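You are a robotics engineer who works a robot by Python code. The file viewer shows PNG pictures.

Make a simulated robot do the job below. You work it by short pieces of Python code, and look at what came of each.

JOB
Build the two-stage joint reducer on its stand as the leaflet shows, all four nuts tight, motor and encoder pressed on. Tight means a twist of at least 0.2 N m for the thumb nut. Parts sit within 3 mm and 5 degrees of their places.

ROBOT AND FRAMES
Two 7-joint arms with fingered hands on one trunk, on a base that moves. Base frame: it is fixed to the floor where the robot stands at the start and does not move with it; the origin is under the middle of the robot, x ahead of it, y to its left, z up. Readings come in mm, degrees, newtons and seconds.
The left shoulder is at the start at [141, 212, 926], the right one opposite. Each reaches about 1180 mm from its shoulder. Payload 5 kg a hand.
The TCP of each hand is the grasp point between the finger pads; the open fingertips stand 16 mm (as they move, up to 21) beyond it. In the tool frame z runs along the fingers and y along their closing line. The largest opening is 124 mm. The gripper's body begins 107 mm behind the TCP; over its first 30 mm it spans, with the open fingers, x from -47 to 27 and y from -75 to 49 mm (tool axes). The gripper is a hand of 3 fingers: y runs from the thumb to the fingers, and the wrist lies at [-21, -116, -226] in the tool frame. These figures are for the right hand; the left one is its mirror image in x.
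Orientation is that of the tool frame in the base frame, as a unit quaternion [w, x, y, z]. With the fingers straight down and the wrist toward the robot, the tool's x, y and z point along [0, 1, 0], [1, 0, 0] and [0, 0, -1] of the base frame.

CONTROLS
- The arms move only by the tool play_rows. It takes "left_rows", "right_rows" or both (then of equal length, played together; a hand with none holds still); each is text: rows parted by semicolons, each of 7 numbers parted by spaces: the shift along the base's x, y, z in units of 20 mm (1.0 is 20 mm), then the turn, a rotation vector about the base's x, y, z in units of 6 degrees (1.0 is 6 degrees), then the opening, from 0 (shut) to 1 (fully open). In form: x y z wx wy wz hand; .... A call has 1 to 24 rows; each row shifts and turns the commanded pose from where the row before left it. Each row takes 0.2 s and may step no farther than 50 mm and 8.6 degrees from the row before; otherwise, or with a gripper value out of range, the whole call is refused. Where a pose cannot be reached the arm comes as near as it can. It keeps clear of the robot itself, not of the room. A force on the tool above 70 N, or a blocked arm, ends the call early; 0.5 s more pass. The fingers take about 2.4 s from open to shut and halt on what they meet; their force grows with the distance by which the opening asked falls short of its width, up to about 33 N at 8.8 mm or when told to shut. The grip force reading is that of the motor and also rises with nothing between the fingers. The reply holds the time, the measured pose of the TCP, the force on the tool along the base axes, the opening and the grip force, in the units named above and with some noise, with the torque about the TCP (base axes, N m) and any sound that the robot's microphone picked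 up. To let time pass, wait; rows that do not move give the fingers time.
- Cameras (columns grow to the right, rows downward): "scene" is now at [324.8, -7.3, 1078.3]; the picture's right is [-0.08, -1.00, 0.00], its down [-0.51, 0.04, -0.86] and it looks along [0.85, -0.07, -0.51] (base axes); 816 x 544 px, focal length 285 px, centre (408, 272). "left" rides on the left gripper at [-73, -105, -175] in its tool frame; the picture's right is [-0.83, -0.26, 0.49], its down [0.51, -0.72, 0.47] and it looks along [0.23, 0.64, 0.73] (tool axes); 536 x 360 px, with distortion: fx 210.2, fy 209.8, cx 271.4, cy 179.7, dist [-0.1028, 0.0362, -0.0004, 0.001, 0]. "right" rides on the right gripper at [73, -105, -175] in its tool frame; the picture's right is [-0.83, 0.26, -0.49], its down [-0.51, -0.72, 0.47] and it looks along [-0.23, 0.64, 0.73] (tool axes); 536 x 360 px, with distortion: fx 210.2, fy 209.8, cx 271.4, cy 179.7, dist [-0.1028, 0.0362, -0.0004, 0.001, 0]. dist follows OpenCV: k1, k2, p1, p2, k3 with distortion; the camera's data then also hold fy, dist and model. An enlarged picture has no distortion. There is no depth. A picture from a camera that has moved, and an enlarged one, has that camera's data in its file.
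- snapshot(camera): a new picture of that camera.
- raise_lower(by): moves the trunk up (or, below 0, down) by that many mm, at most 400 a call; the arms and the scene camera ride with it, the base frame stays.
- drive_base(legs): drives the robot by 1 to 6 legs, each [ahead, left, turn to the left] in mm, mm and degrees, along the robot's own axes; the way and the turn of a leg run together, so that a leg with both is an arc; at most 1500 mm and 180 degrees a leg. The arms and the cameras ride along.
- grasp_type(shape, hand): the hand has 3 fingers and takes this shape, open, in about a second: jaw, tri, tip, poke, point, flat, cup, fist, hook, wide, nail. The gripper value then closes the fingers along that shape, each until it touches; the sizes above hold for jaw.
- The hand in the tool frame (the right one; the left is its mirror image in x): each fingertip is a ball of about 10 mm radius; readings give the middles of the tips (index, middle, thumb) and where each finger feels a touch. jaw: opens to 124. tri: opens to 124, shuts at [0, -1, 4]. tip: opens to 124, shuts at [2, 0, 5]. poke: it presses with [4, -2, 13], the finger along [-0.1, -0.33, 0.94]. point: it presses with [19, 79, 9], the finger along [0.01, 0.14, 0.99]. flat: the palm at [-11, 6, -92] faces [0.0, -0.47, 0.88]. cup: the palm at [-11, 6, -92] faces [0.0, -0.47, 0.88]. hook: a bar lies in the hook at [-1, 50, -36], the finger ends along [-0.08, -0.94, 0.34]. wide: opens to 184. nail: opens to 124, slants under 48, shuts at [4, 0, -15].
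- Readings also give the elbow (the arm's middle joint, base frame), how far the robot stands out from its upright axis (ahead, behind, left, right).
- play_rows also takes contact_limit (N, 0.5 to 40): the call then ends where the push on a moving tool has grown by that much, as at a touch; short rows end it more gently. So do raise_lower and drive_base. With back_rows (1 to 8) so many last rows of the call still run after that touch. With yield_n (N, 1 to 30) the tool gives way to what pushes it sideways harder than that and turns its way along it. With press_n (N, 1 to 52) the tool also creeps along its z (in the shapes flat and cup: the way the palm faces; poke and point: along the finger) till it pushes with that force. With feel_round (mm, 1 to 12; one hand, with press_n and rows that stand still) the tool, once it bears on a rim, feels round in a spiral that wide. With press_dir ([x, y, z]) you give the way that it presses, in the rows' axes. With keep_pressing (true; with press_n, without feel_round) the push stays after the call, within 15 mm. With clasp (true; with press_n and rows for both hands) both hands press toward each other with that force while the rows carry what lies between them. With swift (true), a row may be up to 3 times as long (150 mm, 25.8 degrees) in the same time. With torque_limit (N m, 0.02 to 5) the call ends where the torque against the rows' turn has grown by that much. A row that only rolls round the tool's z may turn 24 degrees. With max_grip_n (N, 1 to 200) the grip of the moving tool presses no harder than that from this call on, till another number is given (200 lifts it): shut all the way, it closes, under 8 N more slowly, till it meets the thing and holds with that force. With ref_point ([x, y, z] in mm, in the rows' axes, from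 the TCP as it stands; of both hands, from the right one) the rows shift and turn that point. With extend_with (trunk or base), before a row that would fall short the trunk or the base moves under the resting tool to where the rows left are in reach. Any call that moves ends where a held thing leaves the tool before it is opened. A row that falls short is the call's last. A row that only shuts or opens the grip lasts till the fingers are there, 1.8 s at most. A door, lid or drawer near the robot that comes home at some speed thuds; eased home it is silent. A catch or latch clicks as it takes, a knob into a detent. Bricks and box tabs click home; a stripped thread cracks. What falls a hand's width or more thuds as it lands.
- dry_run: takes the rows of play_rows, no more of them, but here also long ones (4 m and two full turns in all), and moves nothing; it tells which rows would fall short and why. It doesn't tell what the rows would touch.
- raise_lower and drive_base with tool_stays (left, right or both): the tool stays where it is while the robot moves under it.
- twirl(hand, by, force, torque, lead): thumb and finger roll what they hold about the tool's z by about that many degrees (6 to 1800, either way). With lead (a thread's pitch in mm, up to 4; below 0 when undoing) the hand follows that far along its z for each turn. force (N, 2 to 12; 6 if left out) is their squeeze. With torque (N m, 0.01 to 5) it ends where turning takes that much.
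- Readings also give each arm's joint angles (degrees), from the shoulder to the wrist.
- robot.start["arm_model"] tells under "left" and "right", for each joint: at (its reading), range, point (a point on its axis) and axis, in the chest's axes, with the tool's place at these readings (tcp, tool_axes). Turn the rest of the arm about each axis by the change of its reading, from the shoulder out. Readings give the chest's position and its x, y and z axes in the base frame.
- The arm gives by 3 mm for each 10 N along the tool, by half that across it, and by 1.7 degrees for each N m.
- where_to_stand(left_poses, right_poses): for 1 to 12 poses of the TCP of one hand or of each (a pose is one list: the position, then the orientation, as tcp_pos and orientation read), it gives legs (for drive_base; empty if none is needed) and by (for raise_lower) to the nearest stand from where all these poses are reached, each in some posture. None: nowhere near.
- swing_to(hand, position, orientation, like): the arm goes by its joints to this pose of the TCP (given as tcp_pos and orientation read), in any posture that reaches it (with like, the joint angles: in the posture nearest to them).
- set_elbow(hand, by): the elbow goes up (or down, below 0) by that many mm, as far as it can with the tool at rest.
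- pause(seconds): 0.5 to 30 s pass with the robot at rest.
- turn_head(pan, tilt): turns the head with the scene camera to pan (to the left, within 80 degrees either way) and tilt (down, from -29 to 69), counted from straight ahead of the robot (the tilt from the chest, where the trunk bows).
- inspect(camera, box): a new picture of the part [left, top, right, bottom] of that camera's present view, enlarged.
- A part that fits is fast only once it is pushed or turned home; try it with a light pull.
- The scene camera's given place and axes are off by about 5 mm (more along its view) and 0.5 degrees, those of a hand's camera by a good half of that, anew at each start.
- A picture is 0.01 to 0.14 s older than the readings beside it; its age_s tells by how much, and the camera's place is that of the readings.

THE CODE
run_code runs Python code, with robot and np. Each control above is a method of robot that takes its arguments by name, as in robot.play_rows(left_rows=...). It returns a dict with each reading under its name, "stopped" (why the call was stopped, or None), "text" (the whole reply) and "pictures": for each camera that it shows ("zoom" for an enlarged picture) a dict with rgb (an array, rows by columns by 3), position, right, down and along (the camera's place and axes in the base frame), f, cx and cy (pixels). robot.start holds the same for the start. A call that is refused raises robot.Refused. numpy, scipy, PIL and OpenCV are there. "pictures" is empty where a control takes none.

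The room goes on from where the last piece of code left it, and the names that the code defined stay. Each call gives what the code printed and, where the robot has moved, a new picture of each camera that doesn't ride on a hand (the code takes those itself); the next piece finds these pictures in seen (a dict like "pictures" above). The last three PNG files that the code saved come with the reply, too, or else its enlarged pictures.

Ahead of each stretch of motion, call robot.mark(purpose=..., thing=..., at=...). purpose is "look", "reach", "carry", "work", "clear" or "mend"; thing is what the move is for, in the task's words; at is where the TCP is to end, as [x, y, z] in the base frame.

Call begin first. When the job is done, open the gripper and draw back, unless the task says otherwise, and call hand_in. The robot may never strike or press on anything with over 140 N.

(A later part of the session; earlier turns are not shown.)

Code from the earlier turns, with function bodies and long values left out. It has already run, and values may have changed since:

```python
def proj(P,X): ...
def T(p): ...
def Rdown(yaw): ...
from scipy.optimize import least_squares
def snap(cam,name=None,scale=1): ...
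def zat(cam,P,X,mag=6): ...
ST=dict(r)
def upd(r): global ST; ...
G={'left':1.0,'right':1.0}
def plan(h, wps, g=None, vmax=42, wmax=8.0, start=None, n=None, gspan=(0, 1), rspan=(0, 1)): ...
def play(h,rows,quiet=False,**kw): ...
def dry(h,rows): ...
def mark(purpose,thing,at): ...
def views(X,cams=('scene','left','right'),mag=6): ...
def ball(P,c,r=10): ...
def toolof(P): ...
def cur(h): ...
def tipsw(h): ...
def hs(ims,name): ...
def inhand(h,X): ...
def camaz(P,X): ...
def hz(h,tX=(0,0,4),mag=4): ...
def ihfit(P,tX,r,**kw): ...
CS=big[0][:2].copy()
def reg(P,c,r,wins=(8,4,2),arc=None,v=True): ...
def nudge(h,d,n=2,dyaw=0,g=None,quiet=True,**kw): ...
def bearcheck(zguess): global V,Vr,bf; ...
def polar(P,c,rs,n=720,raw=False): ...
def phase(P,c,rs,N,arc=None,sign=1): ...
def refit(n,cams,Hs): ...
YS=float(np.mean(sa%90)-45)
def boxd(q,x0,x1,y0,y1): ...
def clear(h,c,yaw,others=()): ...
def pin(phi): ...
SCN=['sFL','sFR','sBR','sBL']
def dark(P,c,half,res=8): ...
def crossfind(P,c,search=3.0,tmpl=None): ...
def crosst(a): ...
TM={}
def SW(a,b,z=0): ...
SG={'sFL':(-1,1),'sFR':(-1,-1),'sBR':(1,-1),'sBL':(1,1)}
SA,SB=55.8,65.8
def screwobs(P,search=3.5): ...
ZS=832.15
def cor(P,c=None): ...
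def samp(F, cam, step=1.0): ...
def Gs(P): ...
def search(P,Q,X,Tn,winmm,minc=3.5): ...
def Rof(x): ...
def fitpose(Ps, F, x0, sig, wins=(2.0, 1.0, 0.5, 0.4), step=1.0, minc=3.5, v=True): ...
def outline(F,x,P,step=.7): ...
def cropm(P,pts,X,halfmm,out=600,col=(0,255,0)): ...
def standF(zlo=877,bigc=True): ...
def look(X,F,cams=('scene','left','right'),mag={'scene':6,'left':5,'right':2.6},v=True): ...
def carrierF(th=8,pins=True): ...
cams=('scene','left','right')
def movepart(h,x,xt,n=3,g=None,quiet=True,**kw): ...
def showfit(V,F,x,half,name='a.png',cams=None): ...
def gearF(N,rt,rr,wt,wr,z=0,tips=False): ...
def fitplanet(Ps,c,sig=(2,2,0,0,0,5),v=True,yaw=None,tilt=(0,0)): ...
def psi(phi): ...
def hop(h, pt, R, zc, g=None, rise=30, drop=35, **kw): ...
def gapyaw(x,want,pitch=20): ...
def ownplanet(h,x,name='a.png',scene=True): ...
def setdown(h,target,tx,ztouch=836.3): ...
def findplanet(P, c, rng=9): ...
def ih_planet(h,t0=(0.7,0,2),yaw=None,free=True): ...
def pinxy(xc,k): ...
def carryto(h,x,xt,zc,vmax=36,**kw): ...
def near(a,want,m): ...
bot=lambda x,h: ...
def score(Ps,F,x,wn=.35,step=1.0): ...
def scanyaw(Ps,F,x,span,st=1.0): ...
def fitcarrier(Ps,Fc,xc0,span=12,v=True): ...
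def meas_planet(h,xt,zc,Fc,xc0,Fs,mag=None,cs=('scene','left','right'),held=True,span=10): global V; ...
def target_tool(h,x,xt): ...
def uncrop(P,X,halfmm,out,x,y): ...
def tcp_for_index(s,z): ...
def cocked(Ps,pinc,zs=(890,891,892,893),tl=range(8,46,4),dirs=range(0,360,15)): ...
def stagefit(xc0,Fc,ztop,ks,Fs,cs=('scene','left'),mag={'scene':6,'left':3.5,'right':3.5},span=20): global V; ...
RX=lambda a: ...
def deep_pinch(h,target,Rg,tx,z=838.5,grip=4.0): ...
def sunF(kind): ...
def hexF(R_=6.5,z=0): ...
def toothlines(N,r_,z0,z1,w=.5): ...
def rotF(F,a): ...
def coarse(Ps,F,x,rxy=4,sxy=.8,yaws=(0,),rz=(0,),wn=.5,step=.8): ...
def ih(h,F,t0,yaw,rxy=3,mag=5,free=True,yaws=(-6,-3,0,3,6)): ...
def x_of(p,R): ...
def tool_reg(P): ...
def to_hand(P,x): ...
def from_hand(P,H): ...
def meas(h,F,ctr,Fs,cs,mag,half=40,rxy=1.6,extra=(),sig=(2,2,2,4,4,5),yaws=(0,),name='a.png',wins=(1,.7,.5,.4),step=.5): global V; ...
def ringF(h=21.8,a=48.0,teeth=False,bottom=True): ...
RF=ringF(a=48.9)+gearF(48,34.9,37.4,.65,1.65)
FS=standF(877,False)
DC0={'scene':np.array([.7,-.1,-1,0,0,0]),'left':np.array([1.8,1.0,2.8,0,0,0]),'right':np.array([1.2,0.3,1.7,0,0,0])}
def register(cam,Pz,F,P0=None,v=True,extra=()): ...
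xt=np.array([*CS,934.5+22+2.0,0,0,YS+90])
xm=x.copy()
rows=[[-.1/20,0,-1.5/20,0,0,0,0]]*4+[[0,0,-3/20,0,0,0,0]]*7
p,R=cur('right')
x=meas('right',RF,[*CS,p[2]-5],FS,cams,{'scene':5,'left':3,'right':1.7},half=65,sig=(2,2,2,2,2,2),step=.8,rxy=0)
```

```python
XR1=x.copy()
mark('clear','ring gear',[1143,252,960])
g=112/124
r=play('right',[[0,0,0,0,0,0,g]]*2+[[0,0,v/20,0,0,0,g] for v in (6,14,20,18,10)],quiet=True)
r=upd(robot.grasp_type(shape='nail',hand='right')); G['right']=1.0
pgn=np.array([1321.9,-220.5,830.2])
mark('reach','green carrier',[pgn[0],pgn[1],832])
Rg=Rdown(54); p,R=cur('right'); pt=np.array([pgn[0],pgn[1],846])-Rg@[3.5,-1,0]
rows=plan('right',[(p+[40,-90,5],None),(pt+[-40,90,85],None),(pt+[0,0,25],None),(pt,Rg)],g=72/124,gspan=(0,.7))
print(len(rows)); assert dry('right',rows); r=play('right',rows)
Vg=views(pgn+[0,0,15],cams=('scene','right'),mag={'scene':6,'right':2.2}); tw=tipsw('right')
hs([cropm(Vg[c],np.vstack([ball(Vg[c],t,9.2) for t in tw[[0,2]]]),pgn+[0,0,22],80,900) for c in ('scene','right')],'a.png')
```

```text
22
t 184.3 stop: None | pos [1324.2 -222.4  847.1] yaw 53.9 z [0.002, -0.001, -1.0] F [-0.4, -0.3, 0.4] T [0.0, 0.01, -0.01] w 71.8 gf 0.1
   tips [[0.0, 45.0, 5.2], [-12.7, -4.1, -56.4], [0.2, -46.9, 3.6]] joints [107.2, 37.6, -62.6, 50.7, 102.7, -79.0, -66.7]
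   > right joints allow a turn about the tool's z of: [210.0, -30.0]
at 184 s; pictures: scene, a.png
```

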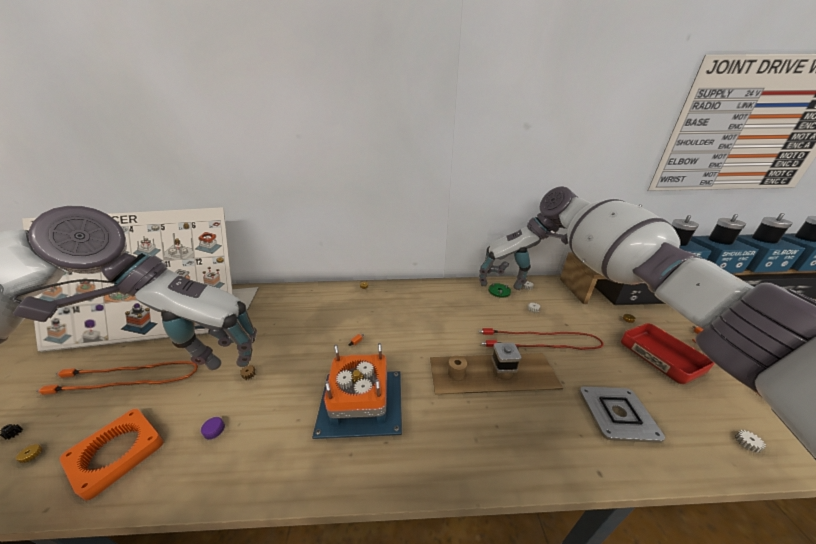

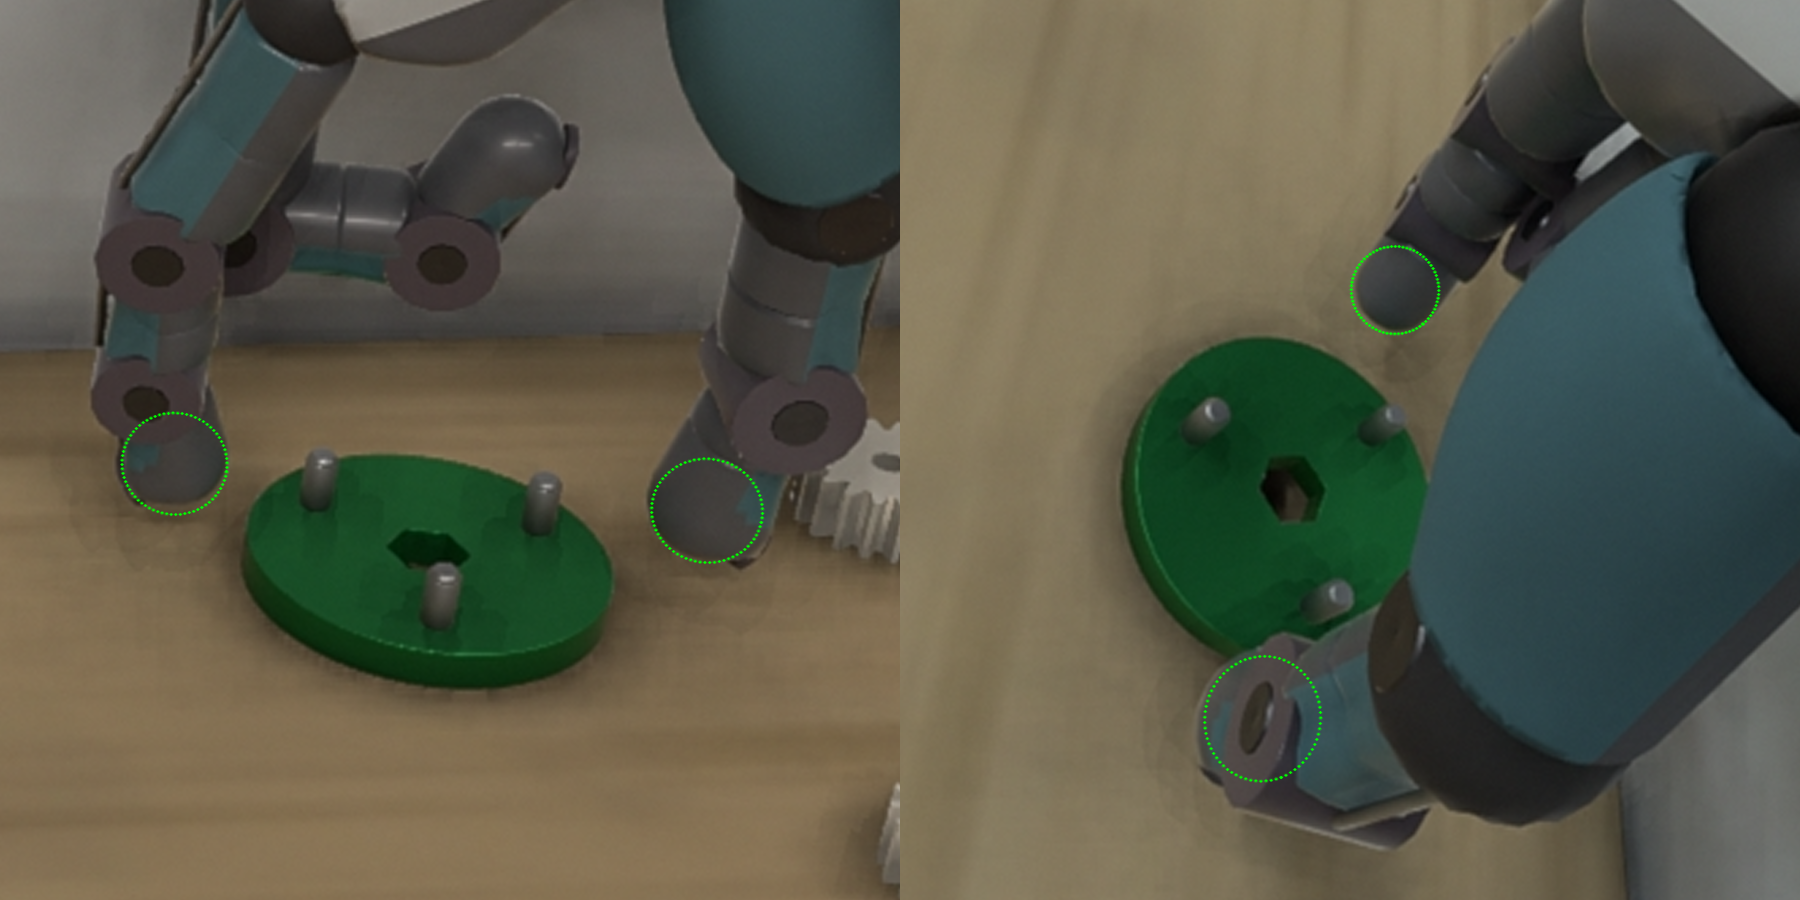

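```python
def greenF():
    F=[('circ',(0,0,0),31.85),('circ',(0,0,-7),31.85,'front')]
    for k in range(3):
        c=22.45*np.array([np.cos(np.radians(120*k)),np.sin(np.radians(120*k))]); F+=[('cyl',c,2.8,.5,9),('circ',(*c,0),2.8,'front')]
    return F
GF=greenF()
xg=fitpose([Vg['right']],GF,coarse([Vg['right']],GF,np.r_[pgn,0,0,24],3,1),(2,2,0,0,0,3),wins=(1.2,.6,.4),step=.7)
xgs=fitpose([Vg['scene']],GF,coarse([Vg['scene']],GF,np.r_[pgn,0,0,24],3,1),(2,2,0,0,0,3),wins=(1.2,.6,.4),step=.7)
for R_ in (6.8,7.1,7.4):
    print(R_); xx=fitpose([Vg['right']],hexF(R_),np.r_[xg[:5],54],(1,1,0,0,0,5),wins=(1,.5,.4),step=.4)
mid=(pinxy(xg,0)+pinxy(xg,2))/2; Rg=Rdown(xg[5]+30); print(mid,xg[5]+30)
p,R=cur('right'); pt=np.r_[mid,851]-Rg@[3.0,-1.5,0]
r=play('right',plan('right',[(pt,Rg)],g=62/124,n=3,gspan=(0,.5)))
r=play('right',[[0,0,0,0,0,0,55/124]])
r=play('right',[[0,0,0,0,0,0,50/124]])
```

```text
fit [1321.8  -220.64  830.2     0.      0.     22.93] [('right', 312, 407)]
  fit [1322.07 -220.1   830.2     0.      0.     23.24] [('scene', 369, 507)]
6.8
  fit [1321.92 -219.94  830.2     0.      0.     57.06] [('right', 39, 86)]
7.1
  fit [1322.07 -220.41  830.2     0.      0.     52.4 ] [('right', 66, 102)]
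7.4
  fit [1321.97 -220.49  830.2     0.      0.     55.  ] [('right', 86, 108)]
[1330.76 -227.4 ] 52.92911542057841
t 185.4 stop: None | pos [1333.2 -230.2  851.1] yaw 52.9 z [-0.001, -0.008, -1.0] F [-0.7, 0.1, 0.3] T [-0.01, 0.02, 0.01] w 64.0 gf 11.3
   tips [[0.9, 37.9, -2.0], [-12.2, -4.7, -57.3], [0.6, -39.6, -1.2]] joints [108.3, 36.2, -62.7, 47.6, 102.0, -79.5, -67.1]
   > right joints allow a turn about the tool's z of: [210.0, -20.0]
t 186.3 stop: None | pos [1333.1 -230.3  850.8] yaw 52.9 z [-0.001, -0.008, -1.0] F [0.3, 0.3, 0.3] T [0.0, 0.0, 0.02] w 57.5 gf 0.1
   tips [[1.7, 36.7, -6.7], [-13.4, -4.3, -58.2], [1.1, -37.3, -9.1]] joints [108.3, 36.2, -62.7, 47.7, 102.0, -79.4, -67.1]
   > left_mean force: [0.09, -0.07, -0.34]
   > right_mean force: [0.03, 0.01, -0.09]
   > right joints allow a turn about the tool's z of: [210.0, -20.0]
t 187.4 stop: None | pos [1333.1 -230.4  850.8] yaw 52.9 z [-0.001, -0.008, -1.0] F [-0.5, 0.2, -1.1] T [-0.01, 0.0, -0.02] w 51.9 gf 0.1
   tips [[2.9, 29.2, -11.6], [-13.1, -3.4, -61.5], [1.7, -29.4, -12.8]] joints [108.3, 36.2, -62.7, 47.7, 102.0, -79.4, -67.1]
   > left_mean force: [-0.23, -0.11, 0.22]
   > right_mean force: [-0.03, 0.01, 0.04]
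   > right joints allow a turn about the tool's z of: [210.0, -20.0]
at 187 s; pictures: scene
```

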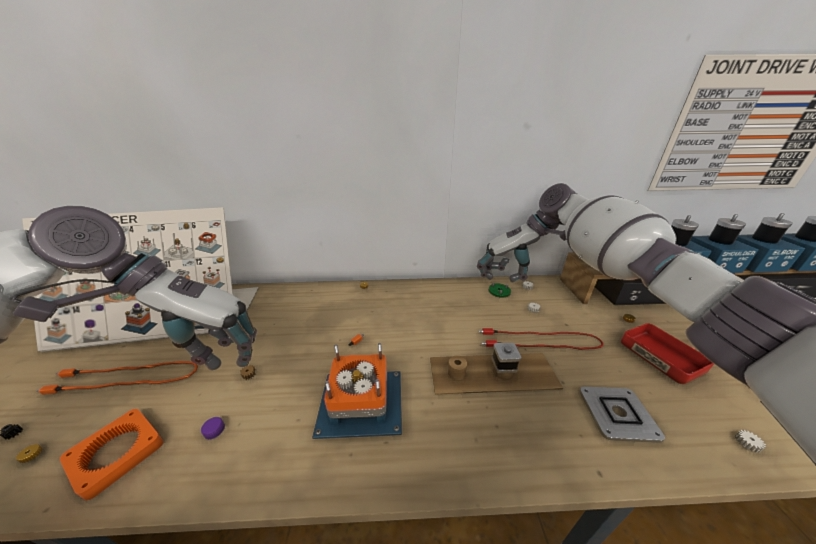

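```python
import inspect
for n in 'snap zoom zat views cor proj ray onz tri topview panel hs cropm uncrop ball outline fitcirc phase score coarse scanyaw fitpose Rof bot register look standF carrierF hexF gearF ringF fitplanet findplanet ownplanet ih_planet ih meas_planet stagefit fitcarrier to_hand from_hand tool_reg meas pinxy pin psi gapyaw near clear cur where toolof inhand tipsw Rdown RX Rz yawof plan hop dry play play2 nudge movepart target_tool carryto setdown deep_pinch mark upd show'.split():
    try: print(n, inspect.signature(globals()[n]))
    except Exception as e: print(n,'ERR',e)
print(xg, mid, G)
print(ST.keys())
P=snap('right'); 
print(type(P), P.keys())
from PIL import Image
Image.fromarray(P['rgb']).resize((1072,720)).save('a.png')
```

```text
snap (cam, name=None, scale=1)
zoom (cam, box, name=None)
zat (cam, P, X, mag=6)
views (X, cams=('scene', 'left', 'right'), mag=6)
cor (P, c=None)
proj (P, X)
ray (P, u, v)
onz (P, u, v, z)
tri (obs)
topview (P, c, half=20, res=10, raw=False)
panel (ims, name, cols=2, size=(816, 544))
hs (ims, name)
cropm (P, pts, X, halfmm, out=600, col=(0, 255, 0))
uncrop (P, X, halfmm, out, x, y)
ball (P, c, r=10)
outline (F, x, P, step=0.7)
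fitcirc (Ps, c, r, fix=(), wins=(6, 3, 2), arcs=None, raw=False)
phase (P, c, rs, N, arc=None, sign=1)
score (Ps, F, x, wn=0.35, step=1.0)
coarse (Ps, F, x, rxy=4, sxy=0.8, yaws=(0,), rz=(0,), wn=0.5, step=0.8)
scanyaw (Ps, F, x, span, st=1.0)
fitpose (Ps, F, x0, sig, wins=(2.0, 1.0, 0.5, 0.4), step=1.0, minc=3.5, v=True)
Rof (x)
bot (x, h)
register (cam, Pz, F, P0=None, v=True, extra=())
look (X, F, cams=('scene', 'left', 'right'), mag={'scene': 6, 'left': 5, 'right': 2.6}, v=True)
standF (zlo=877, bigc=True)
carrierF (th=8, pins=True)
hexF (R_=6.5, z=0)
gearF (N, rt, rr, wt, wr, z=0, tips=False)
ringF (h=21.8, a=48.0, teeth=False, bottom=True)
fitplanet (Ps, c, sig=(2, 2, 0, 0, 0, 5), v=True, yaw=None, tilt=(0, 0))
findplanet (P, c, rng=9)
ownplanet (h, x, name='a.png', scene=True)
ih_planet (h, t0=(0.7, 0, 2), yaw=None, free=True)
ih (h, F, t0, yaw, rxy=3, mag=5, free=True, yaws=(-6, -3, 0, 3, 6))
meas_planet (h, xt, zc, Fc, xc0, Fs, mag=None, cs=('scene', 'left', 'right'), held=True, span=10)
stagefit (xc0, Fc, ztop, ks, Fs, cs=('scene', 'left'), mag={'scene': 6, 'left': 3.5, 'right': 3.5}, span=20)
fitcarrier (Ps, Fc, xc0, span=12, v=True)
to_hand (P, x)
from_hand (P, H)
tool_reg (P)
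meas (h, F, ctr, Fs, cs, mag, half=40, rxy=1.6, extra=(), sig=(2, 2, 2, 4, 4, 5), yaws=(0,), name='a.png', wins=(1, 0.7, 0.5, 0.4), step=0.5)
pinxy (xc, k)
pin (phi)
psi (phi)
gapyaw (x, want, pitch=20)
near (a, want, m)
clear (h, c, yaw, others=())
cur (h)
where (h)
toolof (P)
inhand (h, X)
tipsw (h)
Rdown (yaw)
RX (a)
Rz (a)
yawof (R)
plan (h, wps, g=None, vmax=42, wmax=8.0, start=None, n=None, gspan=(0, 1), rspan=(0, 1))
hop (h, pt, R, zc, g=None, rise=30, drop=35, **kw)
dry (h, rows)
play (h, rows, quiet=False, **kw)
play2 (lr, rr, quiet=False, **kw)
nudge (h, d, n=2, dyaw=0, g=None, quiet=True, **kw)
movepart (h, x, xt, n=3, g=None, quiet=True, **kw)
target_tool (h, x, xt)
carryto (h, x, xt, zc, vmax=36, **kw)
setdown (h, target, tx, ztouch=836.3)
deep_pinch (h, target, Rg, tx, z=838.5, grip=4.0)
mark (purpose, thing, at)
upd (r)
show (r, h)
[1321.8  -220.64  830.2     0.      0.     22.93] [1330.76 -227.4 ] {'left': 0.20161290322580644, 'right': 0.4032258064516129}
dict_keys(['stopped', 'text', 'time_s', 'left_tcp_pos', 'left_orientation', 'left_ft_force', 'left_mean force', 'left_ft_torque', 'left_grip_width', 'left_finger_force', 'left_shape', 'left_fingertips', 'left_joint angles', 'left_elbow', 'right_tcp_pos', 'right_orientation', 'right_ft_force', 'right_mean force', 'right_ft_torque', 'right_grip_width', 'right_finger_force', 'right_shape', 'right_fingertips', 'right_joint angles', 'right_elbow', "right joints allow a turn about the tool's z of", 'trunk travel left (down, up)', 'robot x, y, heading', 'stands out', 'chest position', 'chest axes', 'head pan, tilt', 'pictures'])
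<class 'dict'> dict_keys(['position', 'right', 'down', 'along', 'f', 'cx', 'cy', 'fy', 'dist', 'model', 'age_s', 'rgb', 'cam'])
at 187 s; pictures: a.png
```

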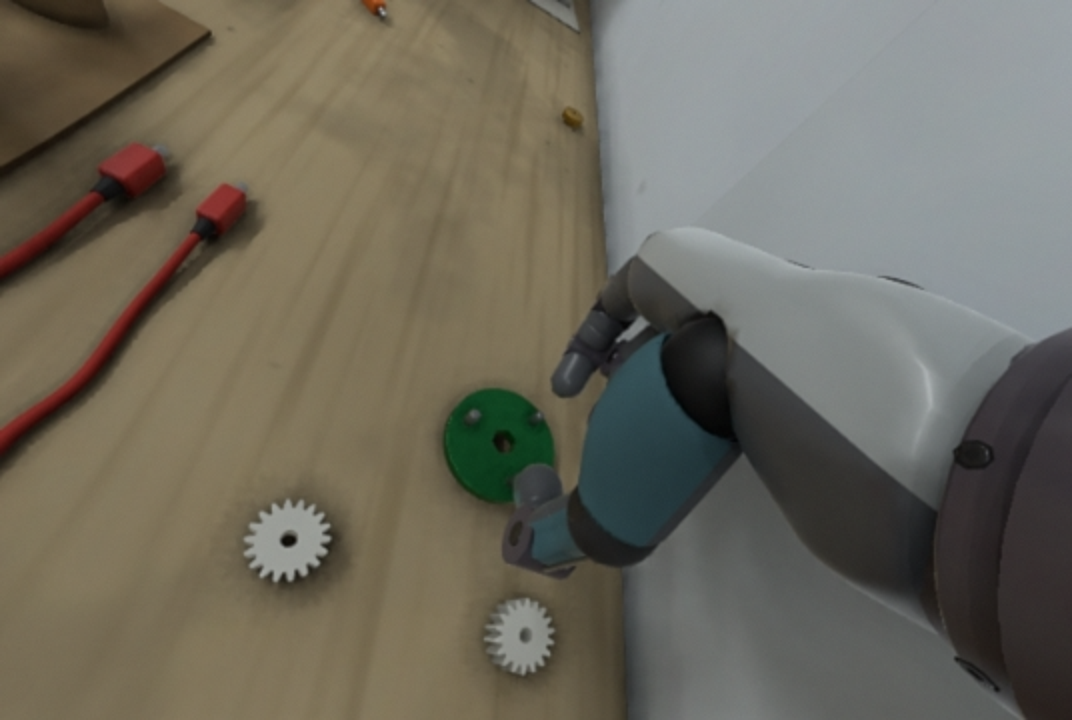

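```python
print(ST['text'])
Ps=views(np.array([1326,-224,845.]),cams=('scene','right'),mag=3.5)
print(type(Ps))
try:
    L=list(Ps.values())
except: L=list(Ps)
for i,P in enumerate(L):
    Image.fromarray(P['rgb']).resize((P['rgb'].shape[1]*2,P['rgb'].shape[0]*2) if P['rgb'].shape[1]<600 else P['rgb'].shape[1::-1]).save('ab'[i]+'.png')
print(tipsw('right'))
import dis
print(pinxy(xg,0),pinxy(xg,1),pinxy(xg,2))
print(GF if not isinstance(GF,(list,tuple)) else len(GF))
```

```text
time_s: 187.4
left_tcp_pos: [1246.5, 450.0, 920.3]
left_orientation: [0.0, 0.992, -0.129, 0.0]
left_ft_force: [-1.0, -0.5, -0.6]
left_mean force: [-0.23, -0.11, 0.22]
left_ft_torque: [-0.01, -0.01, -0.01]
left_grip_width: 27.3
left_finger_force: 0.1
left_shape: tip
left_fingertips: [[-1.9, 22.6, 5.3], [12.9, -4.1, -56.8], [-0.4, -22.6, 3.1]]
left_joint angles: [102.5, 69.6, -64.3, 111.2, 112.1, -72.3, -47.6]
left_elbow: [1044.0, 917.1, 1089.8]
right_tcp_pos: [1333.1, -230.4, 850.8]
right_orientation: [0.001, 0.318, 0.948, -0.004]
right_ft_force: [-0.5, 0.2, -1.1]
right_mean force: [-0.03, 0.01, 0.04]
right_ft_torque: [-0.01, 0.0, -0.02]
right_grip_width: 51.9
right_finger_force: 0.1
right_shape: nail
right_fingertips: [[2.9, 29.2, -11.6], [-13.1, -3.4, -61.5], [1.7, -29.4, -12.8]]
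right_joint angles: [108.3, 36.2, -62.7, 47.7, 102.0, -79.4, -67.1]
right_elbow: [854.1, -205.1, 1051.5]
right joints allow a turn about the tool's z of: [210.0, -20.0]
trunk travel left (down, up): [-333.0, 231.0]
robot x, y, heading: [560.2, 398.6, -19.9]
stands out: [985.0, 288.0, 737.0, 578.0]
chest position: [629.5, 374.1, 1153.5]
chest axes: [[0.7854, -0.2841, -0.55], [0.3402, 0.9404, 0.0], [0.5172, -0.1871, 0.8352]]
head pan, tilt: [-4.5, 31.0]
<class 'dict'>
Traceback (most recent call last):
  File "code103", line 8, in <module>
    Image.fromarray(P['rgb']).resize((P['rgb'].shape[1]*2,P['rgb'].shape[0]*2) if P['rgb'].shape[1]<600 else P['rgb'].shape[1::-1]).save('ab'[i]+'.png')
                                                                                                                                         ~~~~^^^
IndexError: string index out of range
at 187 s; pictures: a.png, b.png
```

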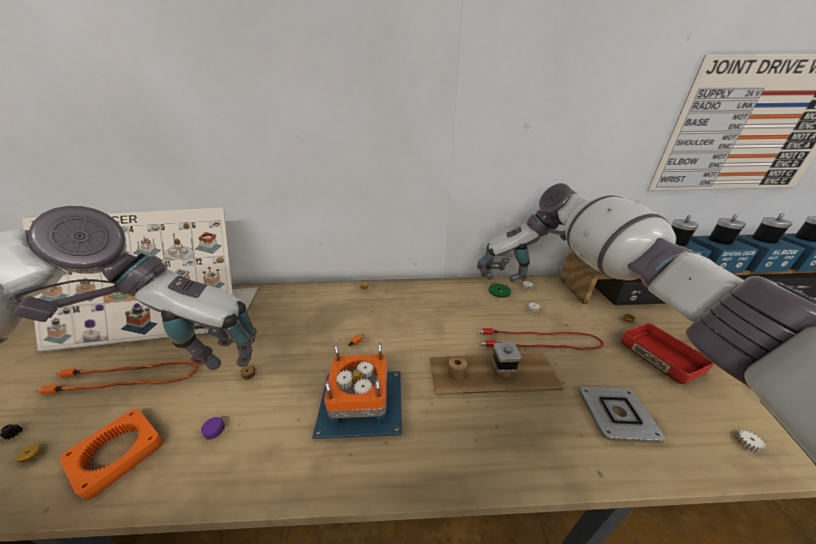

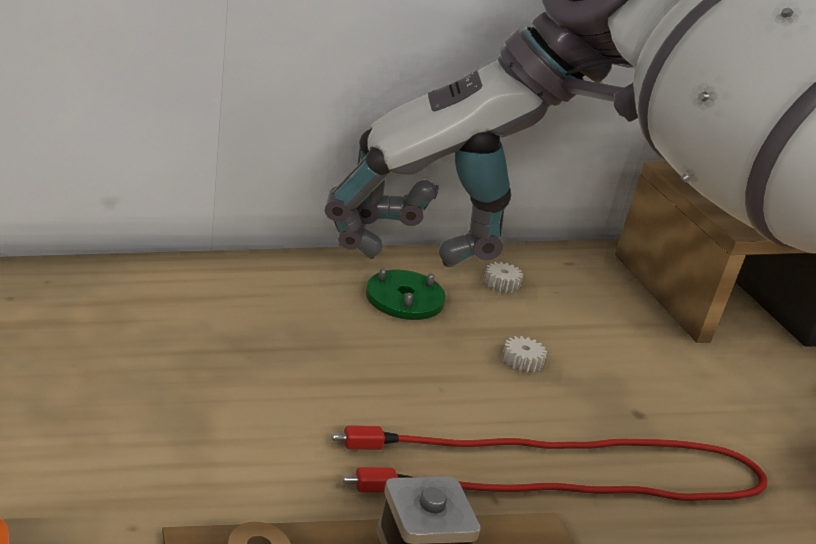

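```python
print(Ps.keys())
P0=snap('scene')
Pz=zat('scene',P0,np.array([1326,-224,850.]),6)
t=tipsw('right'); print(t)
im=cropm(Pz,[np.array(t[0]),np.array(t[2])],np.array([1330,-235,850.]),75,900)
print(type(im))
(im if isinstance(im,Image.Image) else Image.fromarray(im)).save('a.png')
P1=snap('right'); Pr=zat('right',P1,np.array([1326,-224,845.]),4)
Image.fromarray(Pr['rgb']).resize((1072,720)).save('b.png')
print(pinxy(xg,0),pinxy(xg,1),pinxy(xg,2))
```

```text
dict_keys(['scene0', 'scene', 'right0', 'right'])
[[1349.76 -201.85  862.74]
 [1343.   -237.14  912.92]
 [1315.54 -249.42  864.32]]
<class 'numpy.ndarray'>
[1342.48 -211.89] [1303.89 -207.1 ] [1319.04 -242.92]
at 187 s; pictures: a.png, b.png
```

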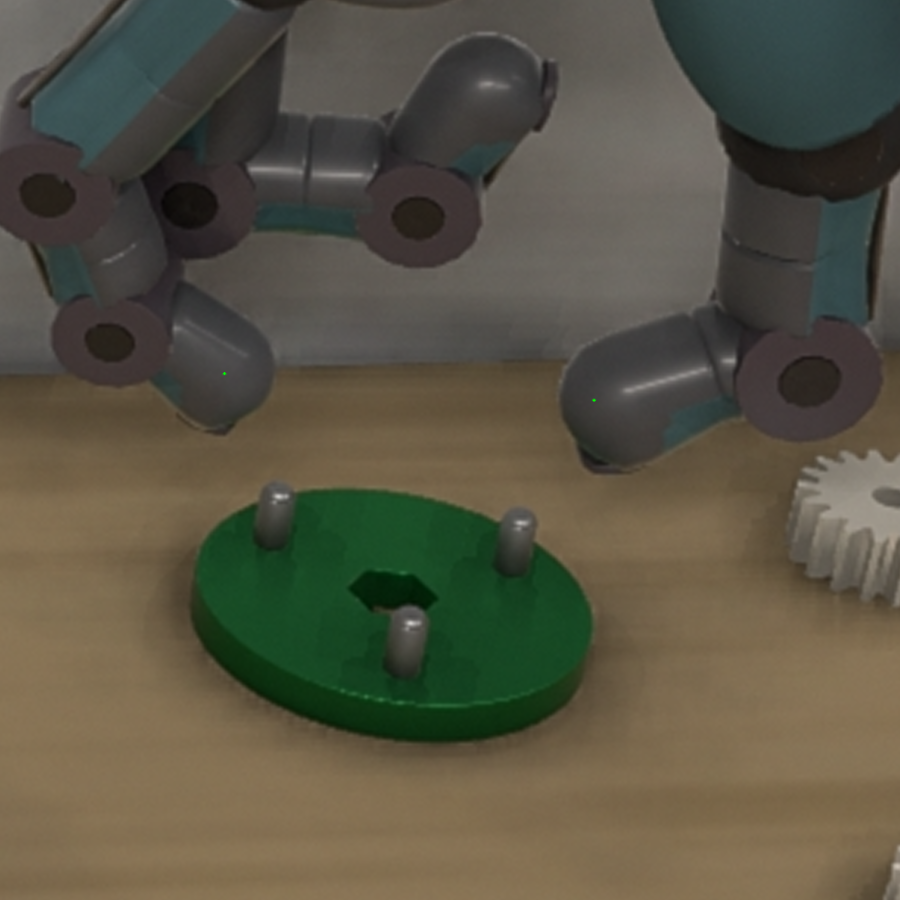

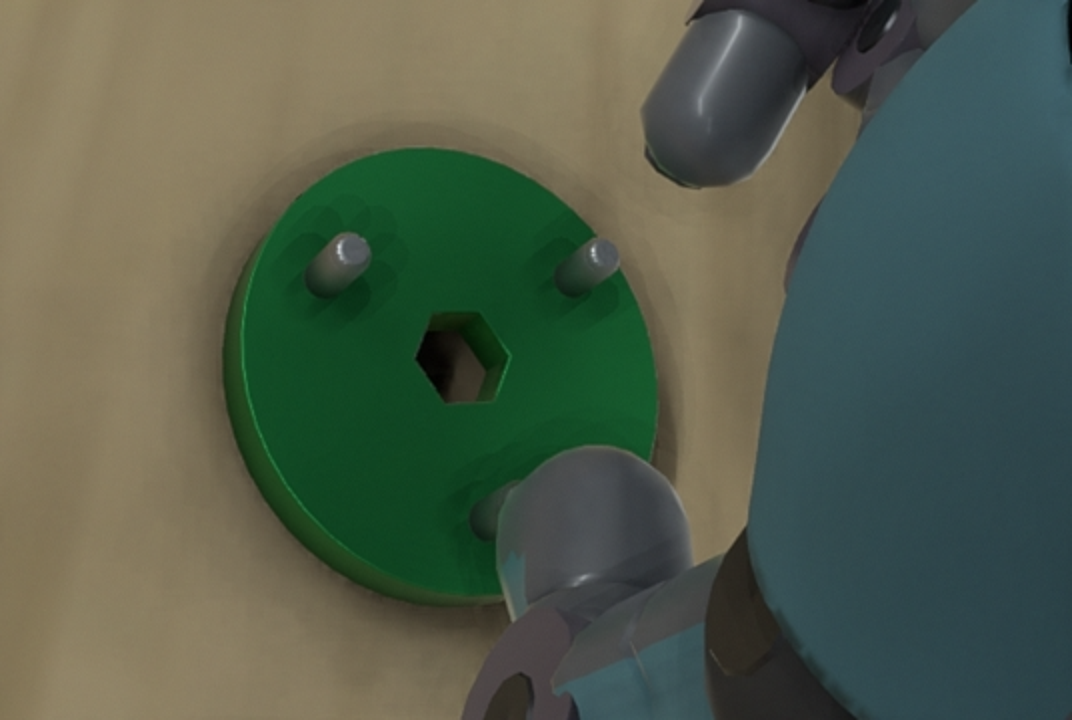

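```python
p2=pinxy(xg,2)
Rg=Rdown(45)
tgt=np.array([p2[0],p2[1],846.])-Rg@np.array([3.0,0,0])
mark('reach','green carrier',[tgt[0],tgt[1],828])
rows=plan('right',[(tgt,Rg)],g=16/124,n=5)
print(rows)
r=play('right',rows)
print(ST['right_fingertips'],ST['right_grip_width'])
P0=snap('scene')
Pz=zat('scene',P0,np.array([p2[0],p2[1],850.]),6)
t=tipsw('right'); print(t)
Image.fromarray(cropm(Pz,[np.array(t[0]),np.array(t[2])],np.array([p2[0],p2[1],850.]),60,900)).save('a.png')
P1=snap('right'); Pr=zat('right',P1,np.array([p2[0],p2[1],845.]),4)
Image.fromarray(Pr['rgb']).resize((1072,720)).save('b.png')
```

```text
[[-0.07 -0.1  -0.03  0.01 -0.   -0.14  0.35]
 [-0.17 -0.23 -0.07  0.02 -0.   -0.35  0.29]
 [-0.18 -0.24 -0.07  0.02 -0.   -0.36  0.24]
 [-0.17 -0.23 -0.07  0.02 -0.   -0.35  0.18]
 [-0.07 -0.1  -0.03  0.01 -0.   -0.14  0.13]]
t 188.9 stop: None | pos [1318.8 -248.6  846.6] yaw 44.6 z [0.002, 0.004, -1.0] F [-0.2, 1.1, 0.5] T [0.01, -0.01, 0.01] w 20.7 gf 0.9
   tips [[4.8, 17.3, -13.9], [-12.4, -3.3, -56.8], [2.7, -22.4, -16.7]] joints [106.1, 40.4, -61.7, 53.1, 100.7, -74.7, -58.9]
   > right joints allow a turn about the tool's z of: [200.0, -30.0]
[[4.8, 17.3, -13.9], [-12.4, -3.3, -56.8], [2.7, -22.4, -16.7]] 20.7
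[[1328.1  -230.    858.32]
 [1325.48 -256.95  901.07]
 [1301.31 -259.38  860.94]]
at 189 s; pictures: scene, a.png, b.png
```

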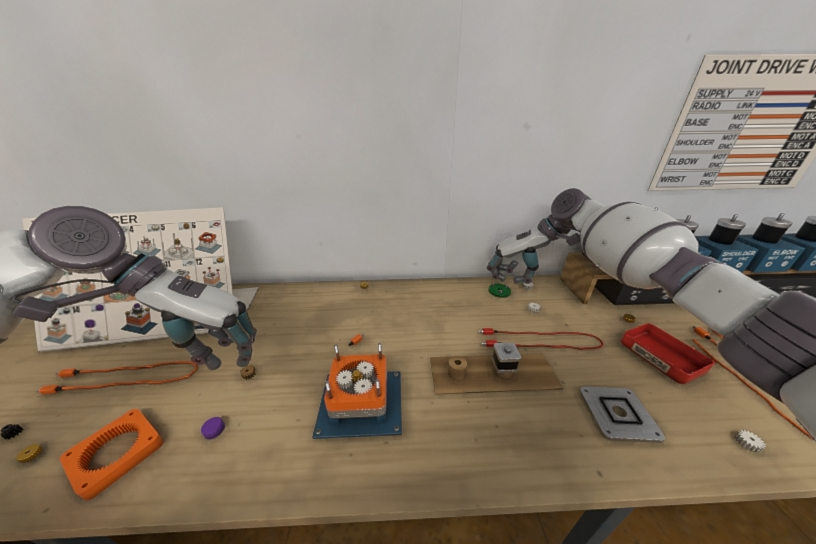

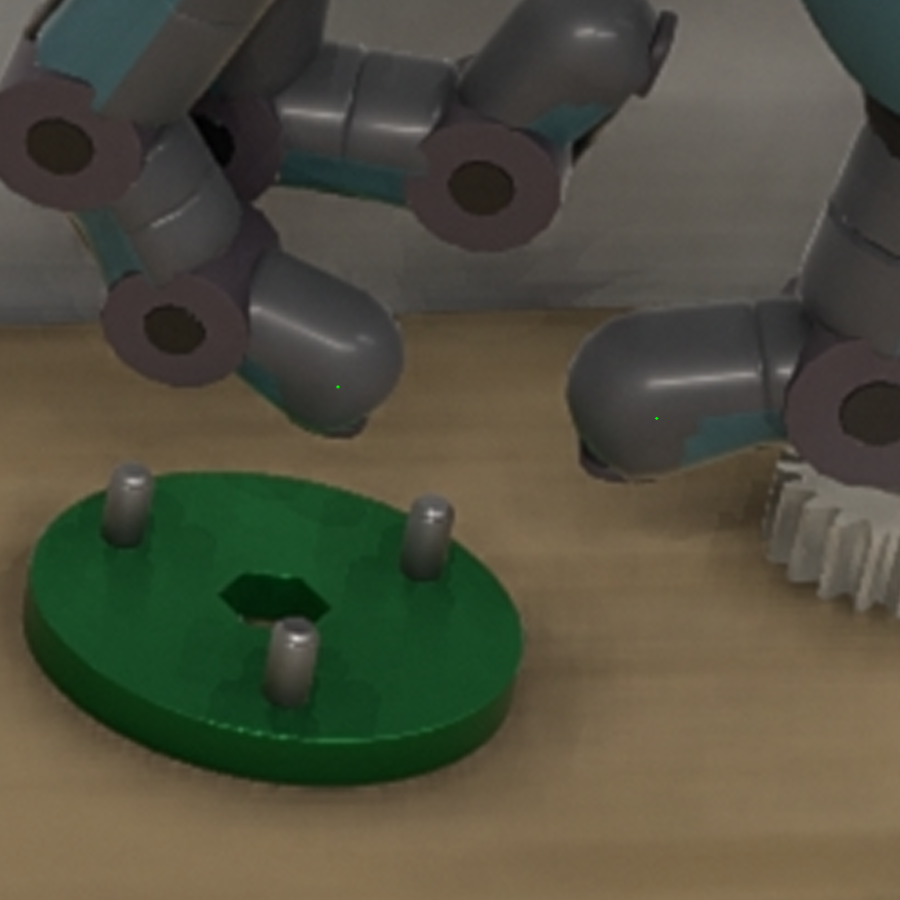

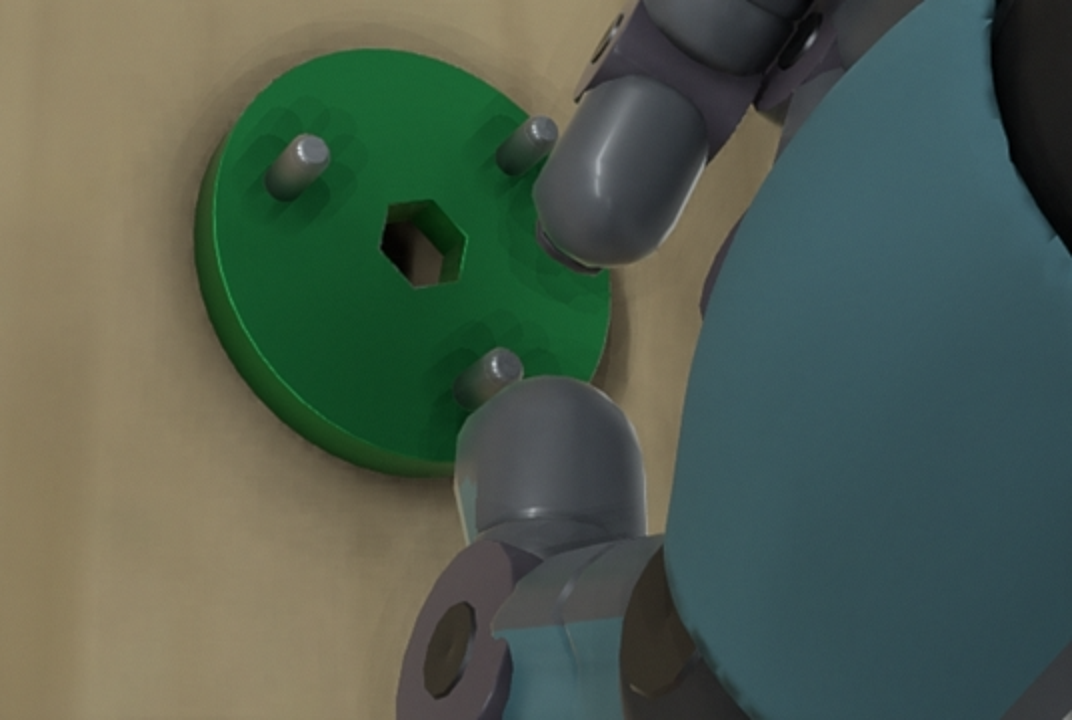

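```python
Pr=zat('right',P1,np.array([*pinxy(xg,1),835.]),6)
Pz=zat('scene',P0,np.array([*pinxy(xg,1),835.]),6)
X=np.array([*pinxy(xg,1),835.])
a=cropm(Pr,[],X,10,600); b=cropm(Pz,[],X,10,600)
Image.fromarray(np.hstack([a,b])).save('a.png')
print(Pr['position'],Pz['position'])
t=tipsw('right')
Pr2=zat('right',P1,np.array(t[0]),6)
Image.fromarray(Pr2['rgb']).resize((1072,720)).save('b.png')
```

```text
[1193.  -268.2 1019.6] [ 799.5  305.4 1309.9]
at 189 s; pictures: a.png, b.png
```

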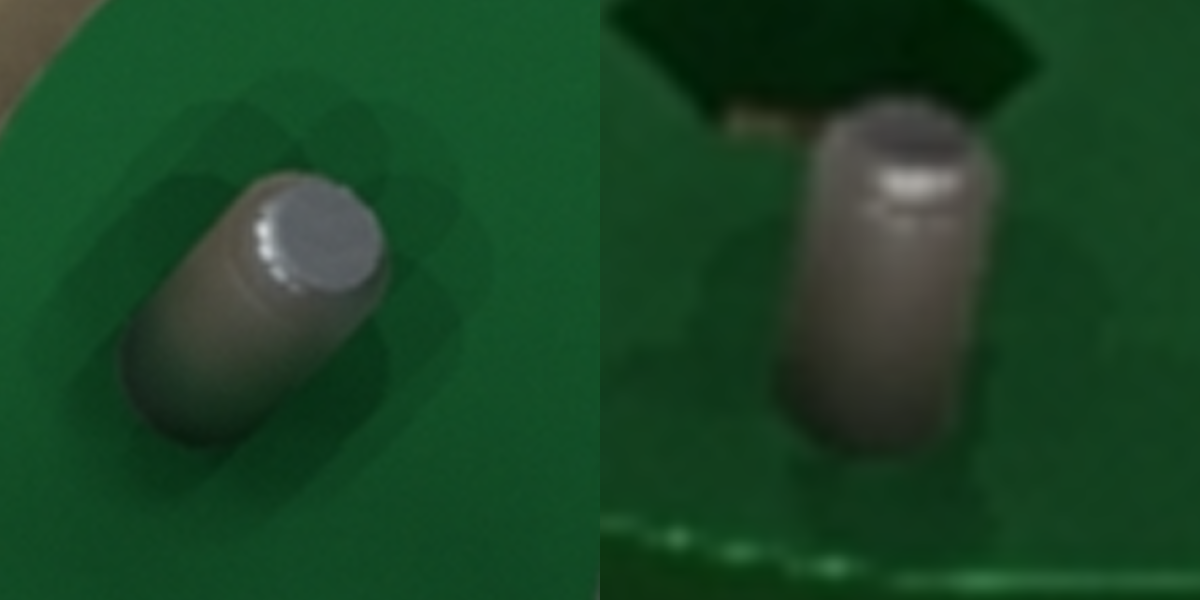

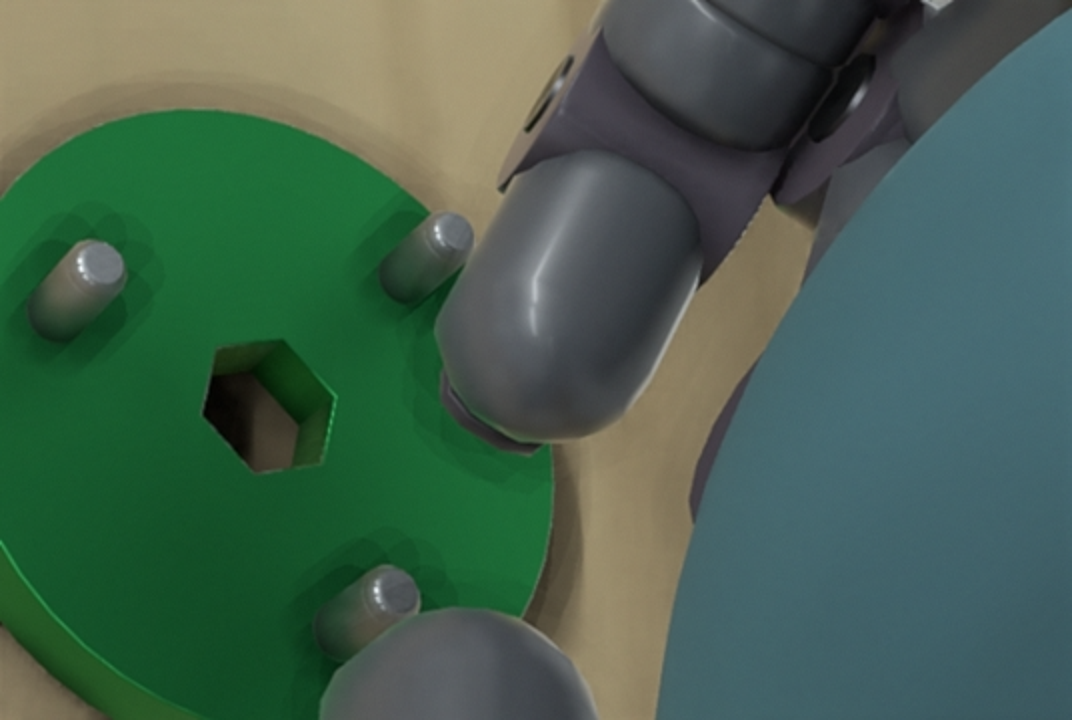

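```python
Rg=Rdown(52.9)@RX(-2)
tx=np.array([0.9,-0.8,0])
tgt=np.array([mid[0],mid[1],862.])-Rg@tx
mark('reach','green carrier',[tgt[0],tgt[1],844])
rows=plan('right',[(tgt,Rg)],g=60/124,n=4)
r=play('right',rows)
r=robot.grasp_type(shape='tip',hand='right'); upd(r); G['right']=1.0
tgt[2]=856
rows=plan('right',[(tgt,Rg)],g=50/124,n=7)
r=play('right',rows)
P1=snap('right'); P0=snap('scene')
X=np.array([mid[0],mid[1],842.])
Pz=zat('scene',P0,X,6); Pr=zat('right',P1,X,4)
t=tipsw('right'); print(t)
Image.fromarray(cropm(Pz,[np.array(t[0]),np.array(t[2])],X,60,900)).save('a.png')
Image.fromarray(Pr['rgb']).resize((1072,720)).save('b.png')
print(toolof(P1))
```

```text
t 190.2 stop: None | pos [1331.5 -231.6  863.2] yaw 53.1 z [0.024, 0.028, -0.999] F [-0.2, -0.2, -0.1] T [-0.02, 0.02, -0.01] w 53.2 gf 0.1
   tips [[2.2, 37.3, -8.5], [-12.4, -3.3, -56.8], [1.3, -36.7, -11.2]] joints [108.6, 36.9, -62.2, 47.6, 104.4, -79.6, -67.8]
   > right joints allow a turn about the tool's z of: [210.0, -20.0]
t 193.8 stop: None | pos [1330.5 -228.5  856.8] yaw 53.1 z [0.024, 0.028, -0.999] F [0.4, 0.1, -0.8] T [0.01, 0.0, 0.02] w 49.8 gf 0.0
   tips [[-1.1, 34.9, 4.8], [-12.6, -4.6, -56.5], [-0.4, -35.4, 3.6]] joints [107.9, 37.2, -62.0, 48.5, 104.3, -79.1, -67.5]
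   > right joints allow a turn about the tool's z of: [210.0, -30.0]
[[1354.67 -198.36  852.06]
 [1338.63 -238.55  911.87]
 [1311.72 -254.02  850.66]]
(array([1332.65, -225.66,  855.57]), array([[-0.8 ,  0.6 ,  0.02],
       [ 0.6 ,  0.8 ,  0.03],
       [-0.  ,  0.04, -1.  ]]))
at 194 s; pictures: scene, a.png, b.png
```

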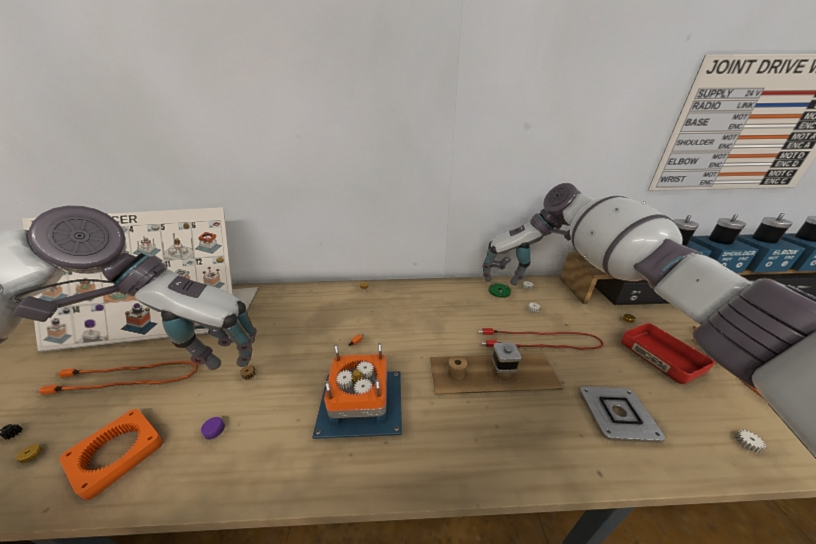

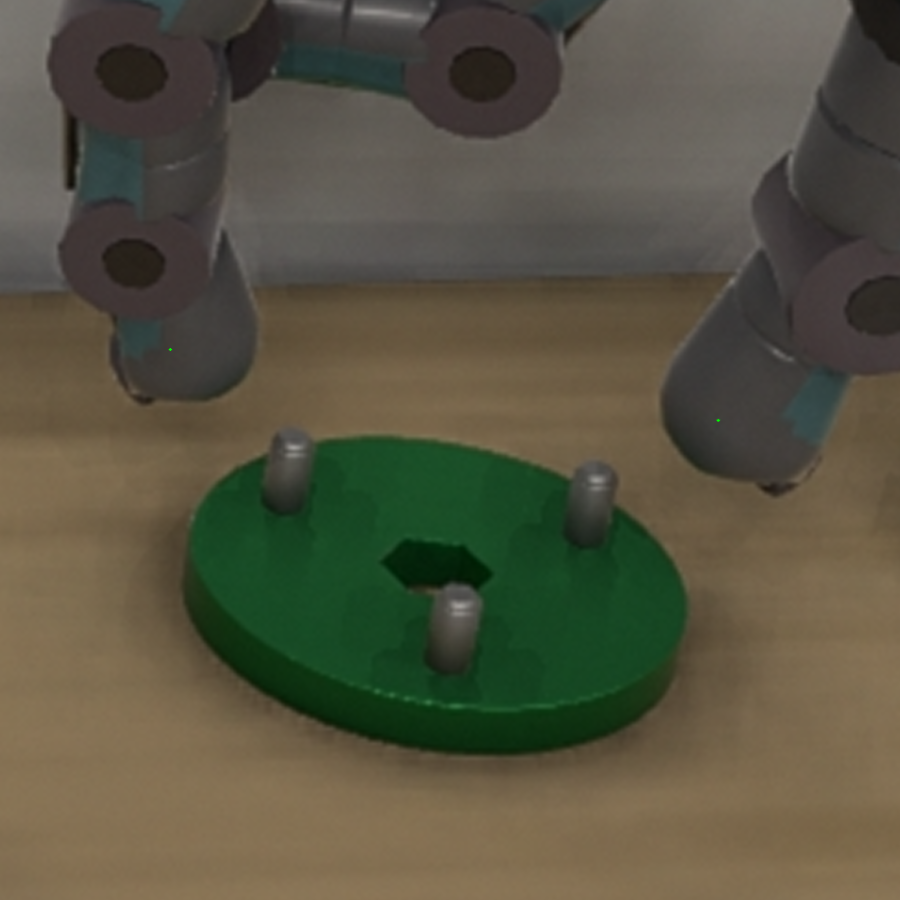

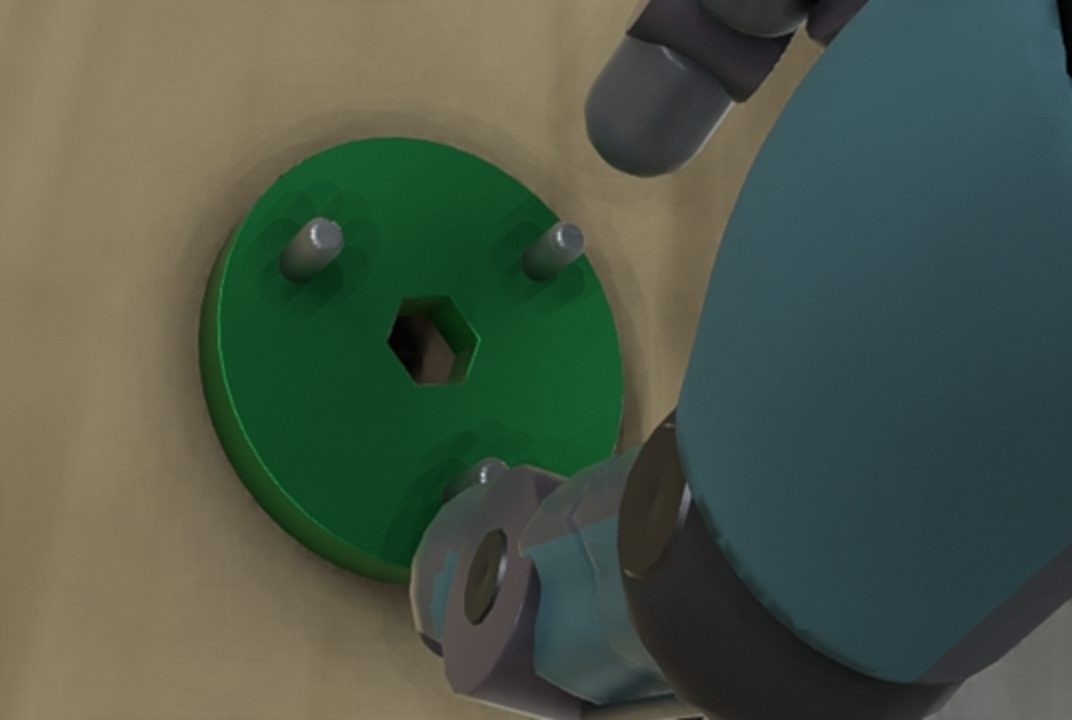

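```python
import cv2
xs=fitpose([Pz],GF,xg,(2,2,0,0,0,3)); 
xr=fitpose([Pr],GF,xg,(2,2,0,0,0,3))
print(xs,xr)
b0=ball(Pr,np.array(t[0])); print(type(b0), np.array(b0).shape)
```

```text
fit [1322.06 -220.14  830.2     0.      0.     23.26] [('scene', 261, 359)]
  fit [1321.94 -220.52  830.2     0.      0.     22.99] [('right', 174, 276)]
[1322.06 -220.14  830.2     0.      0.     23.26] [1321.94 -220.52  830.2     0.      0.     22.99]
<class 'numpy.ndarray'> (73, 3)
at 194 s; pictures: none, as the robot has not moved
```

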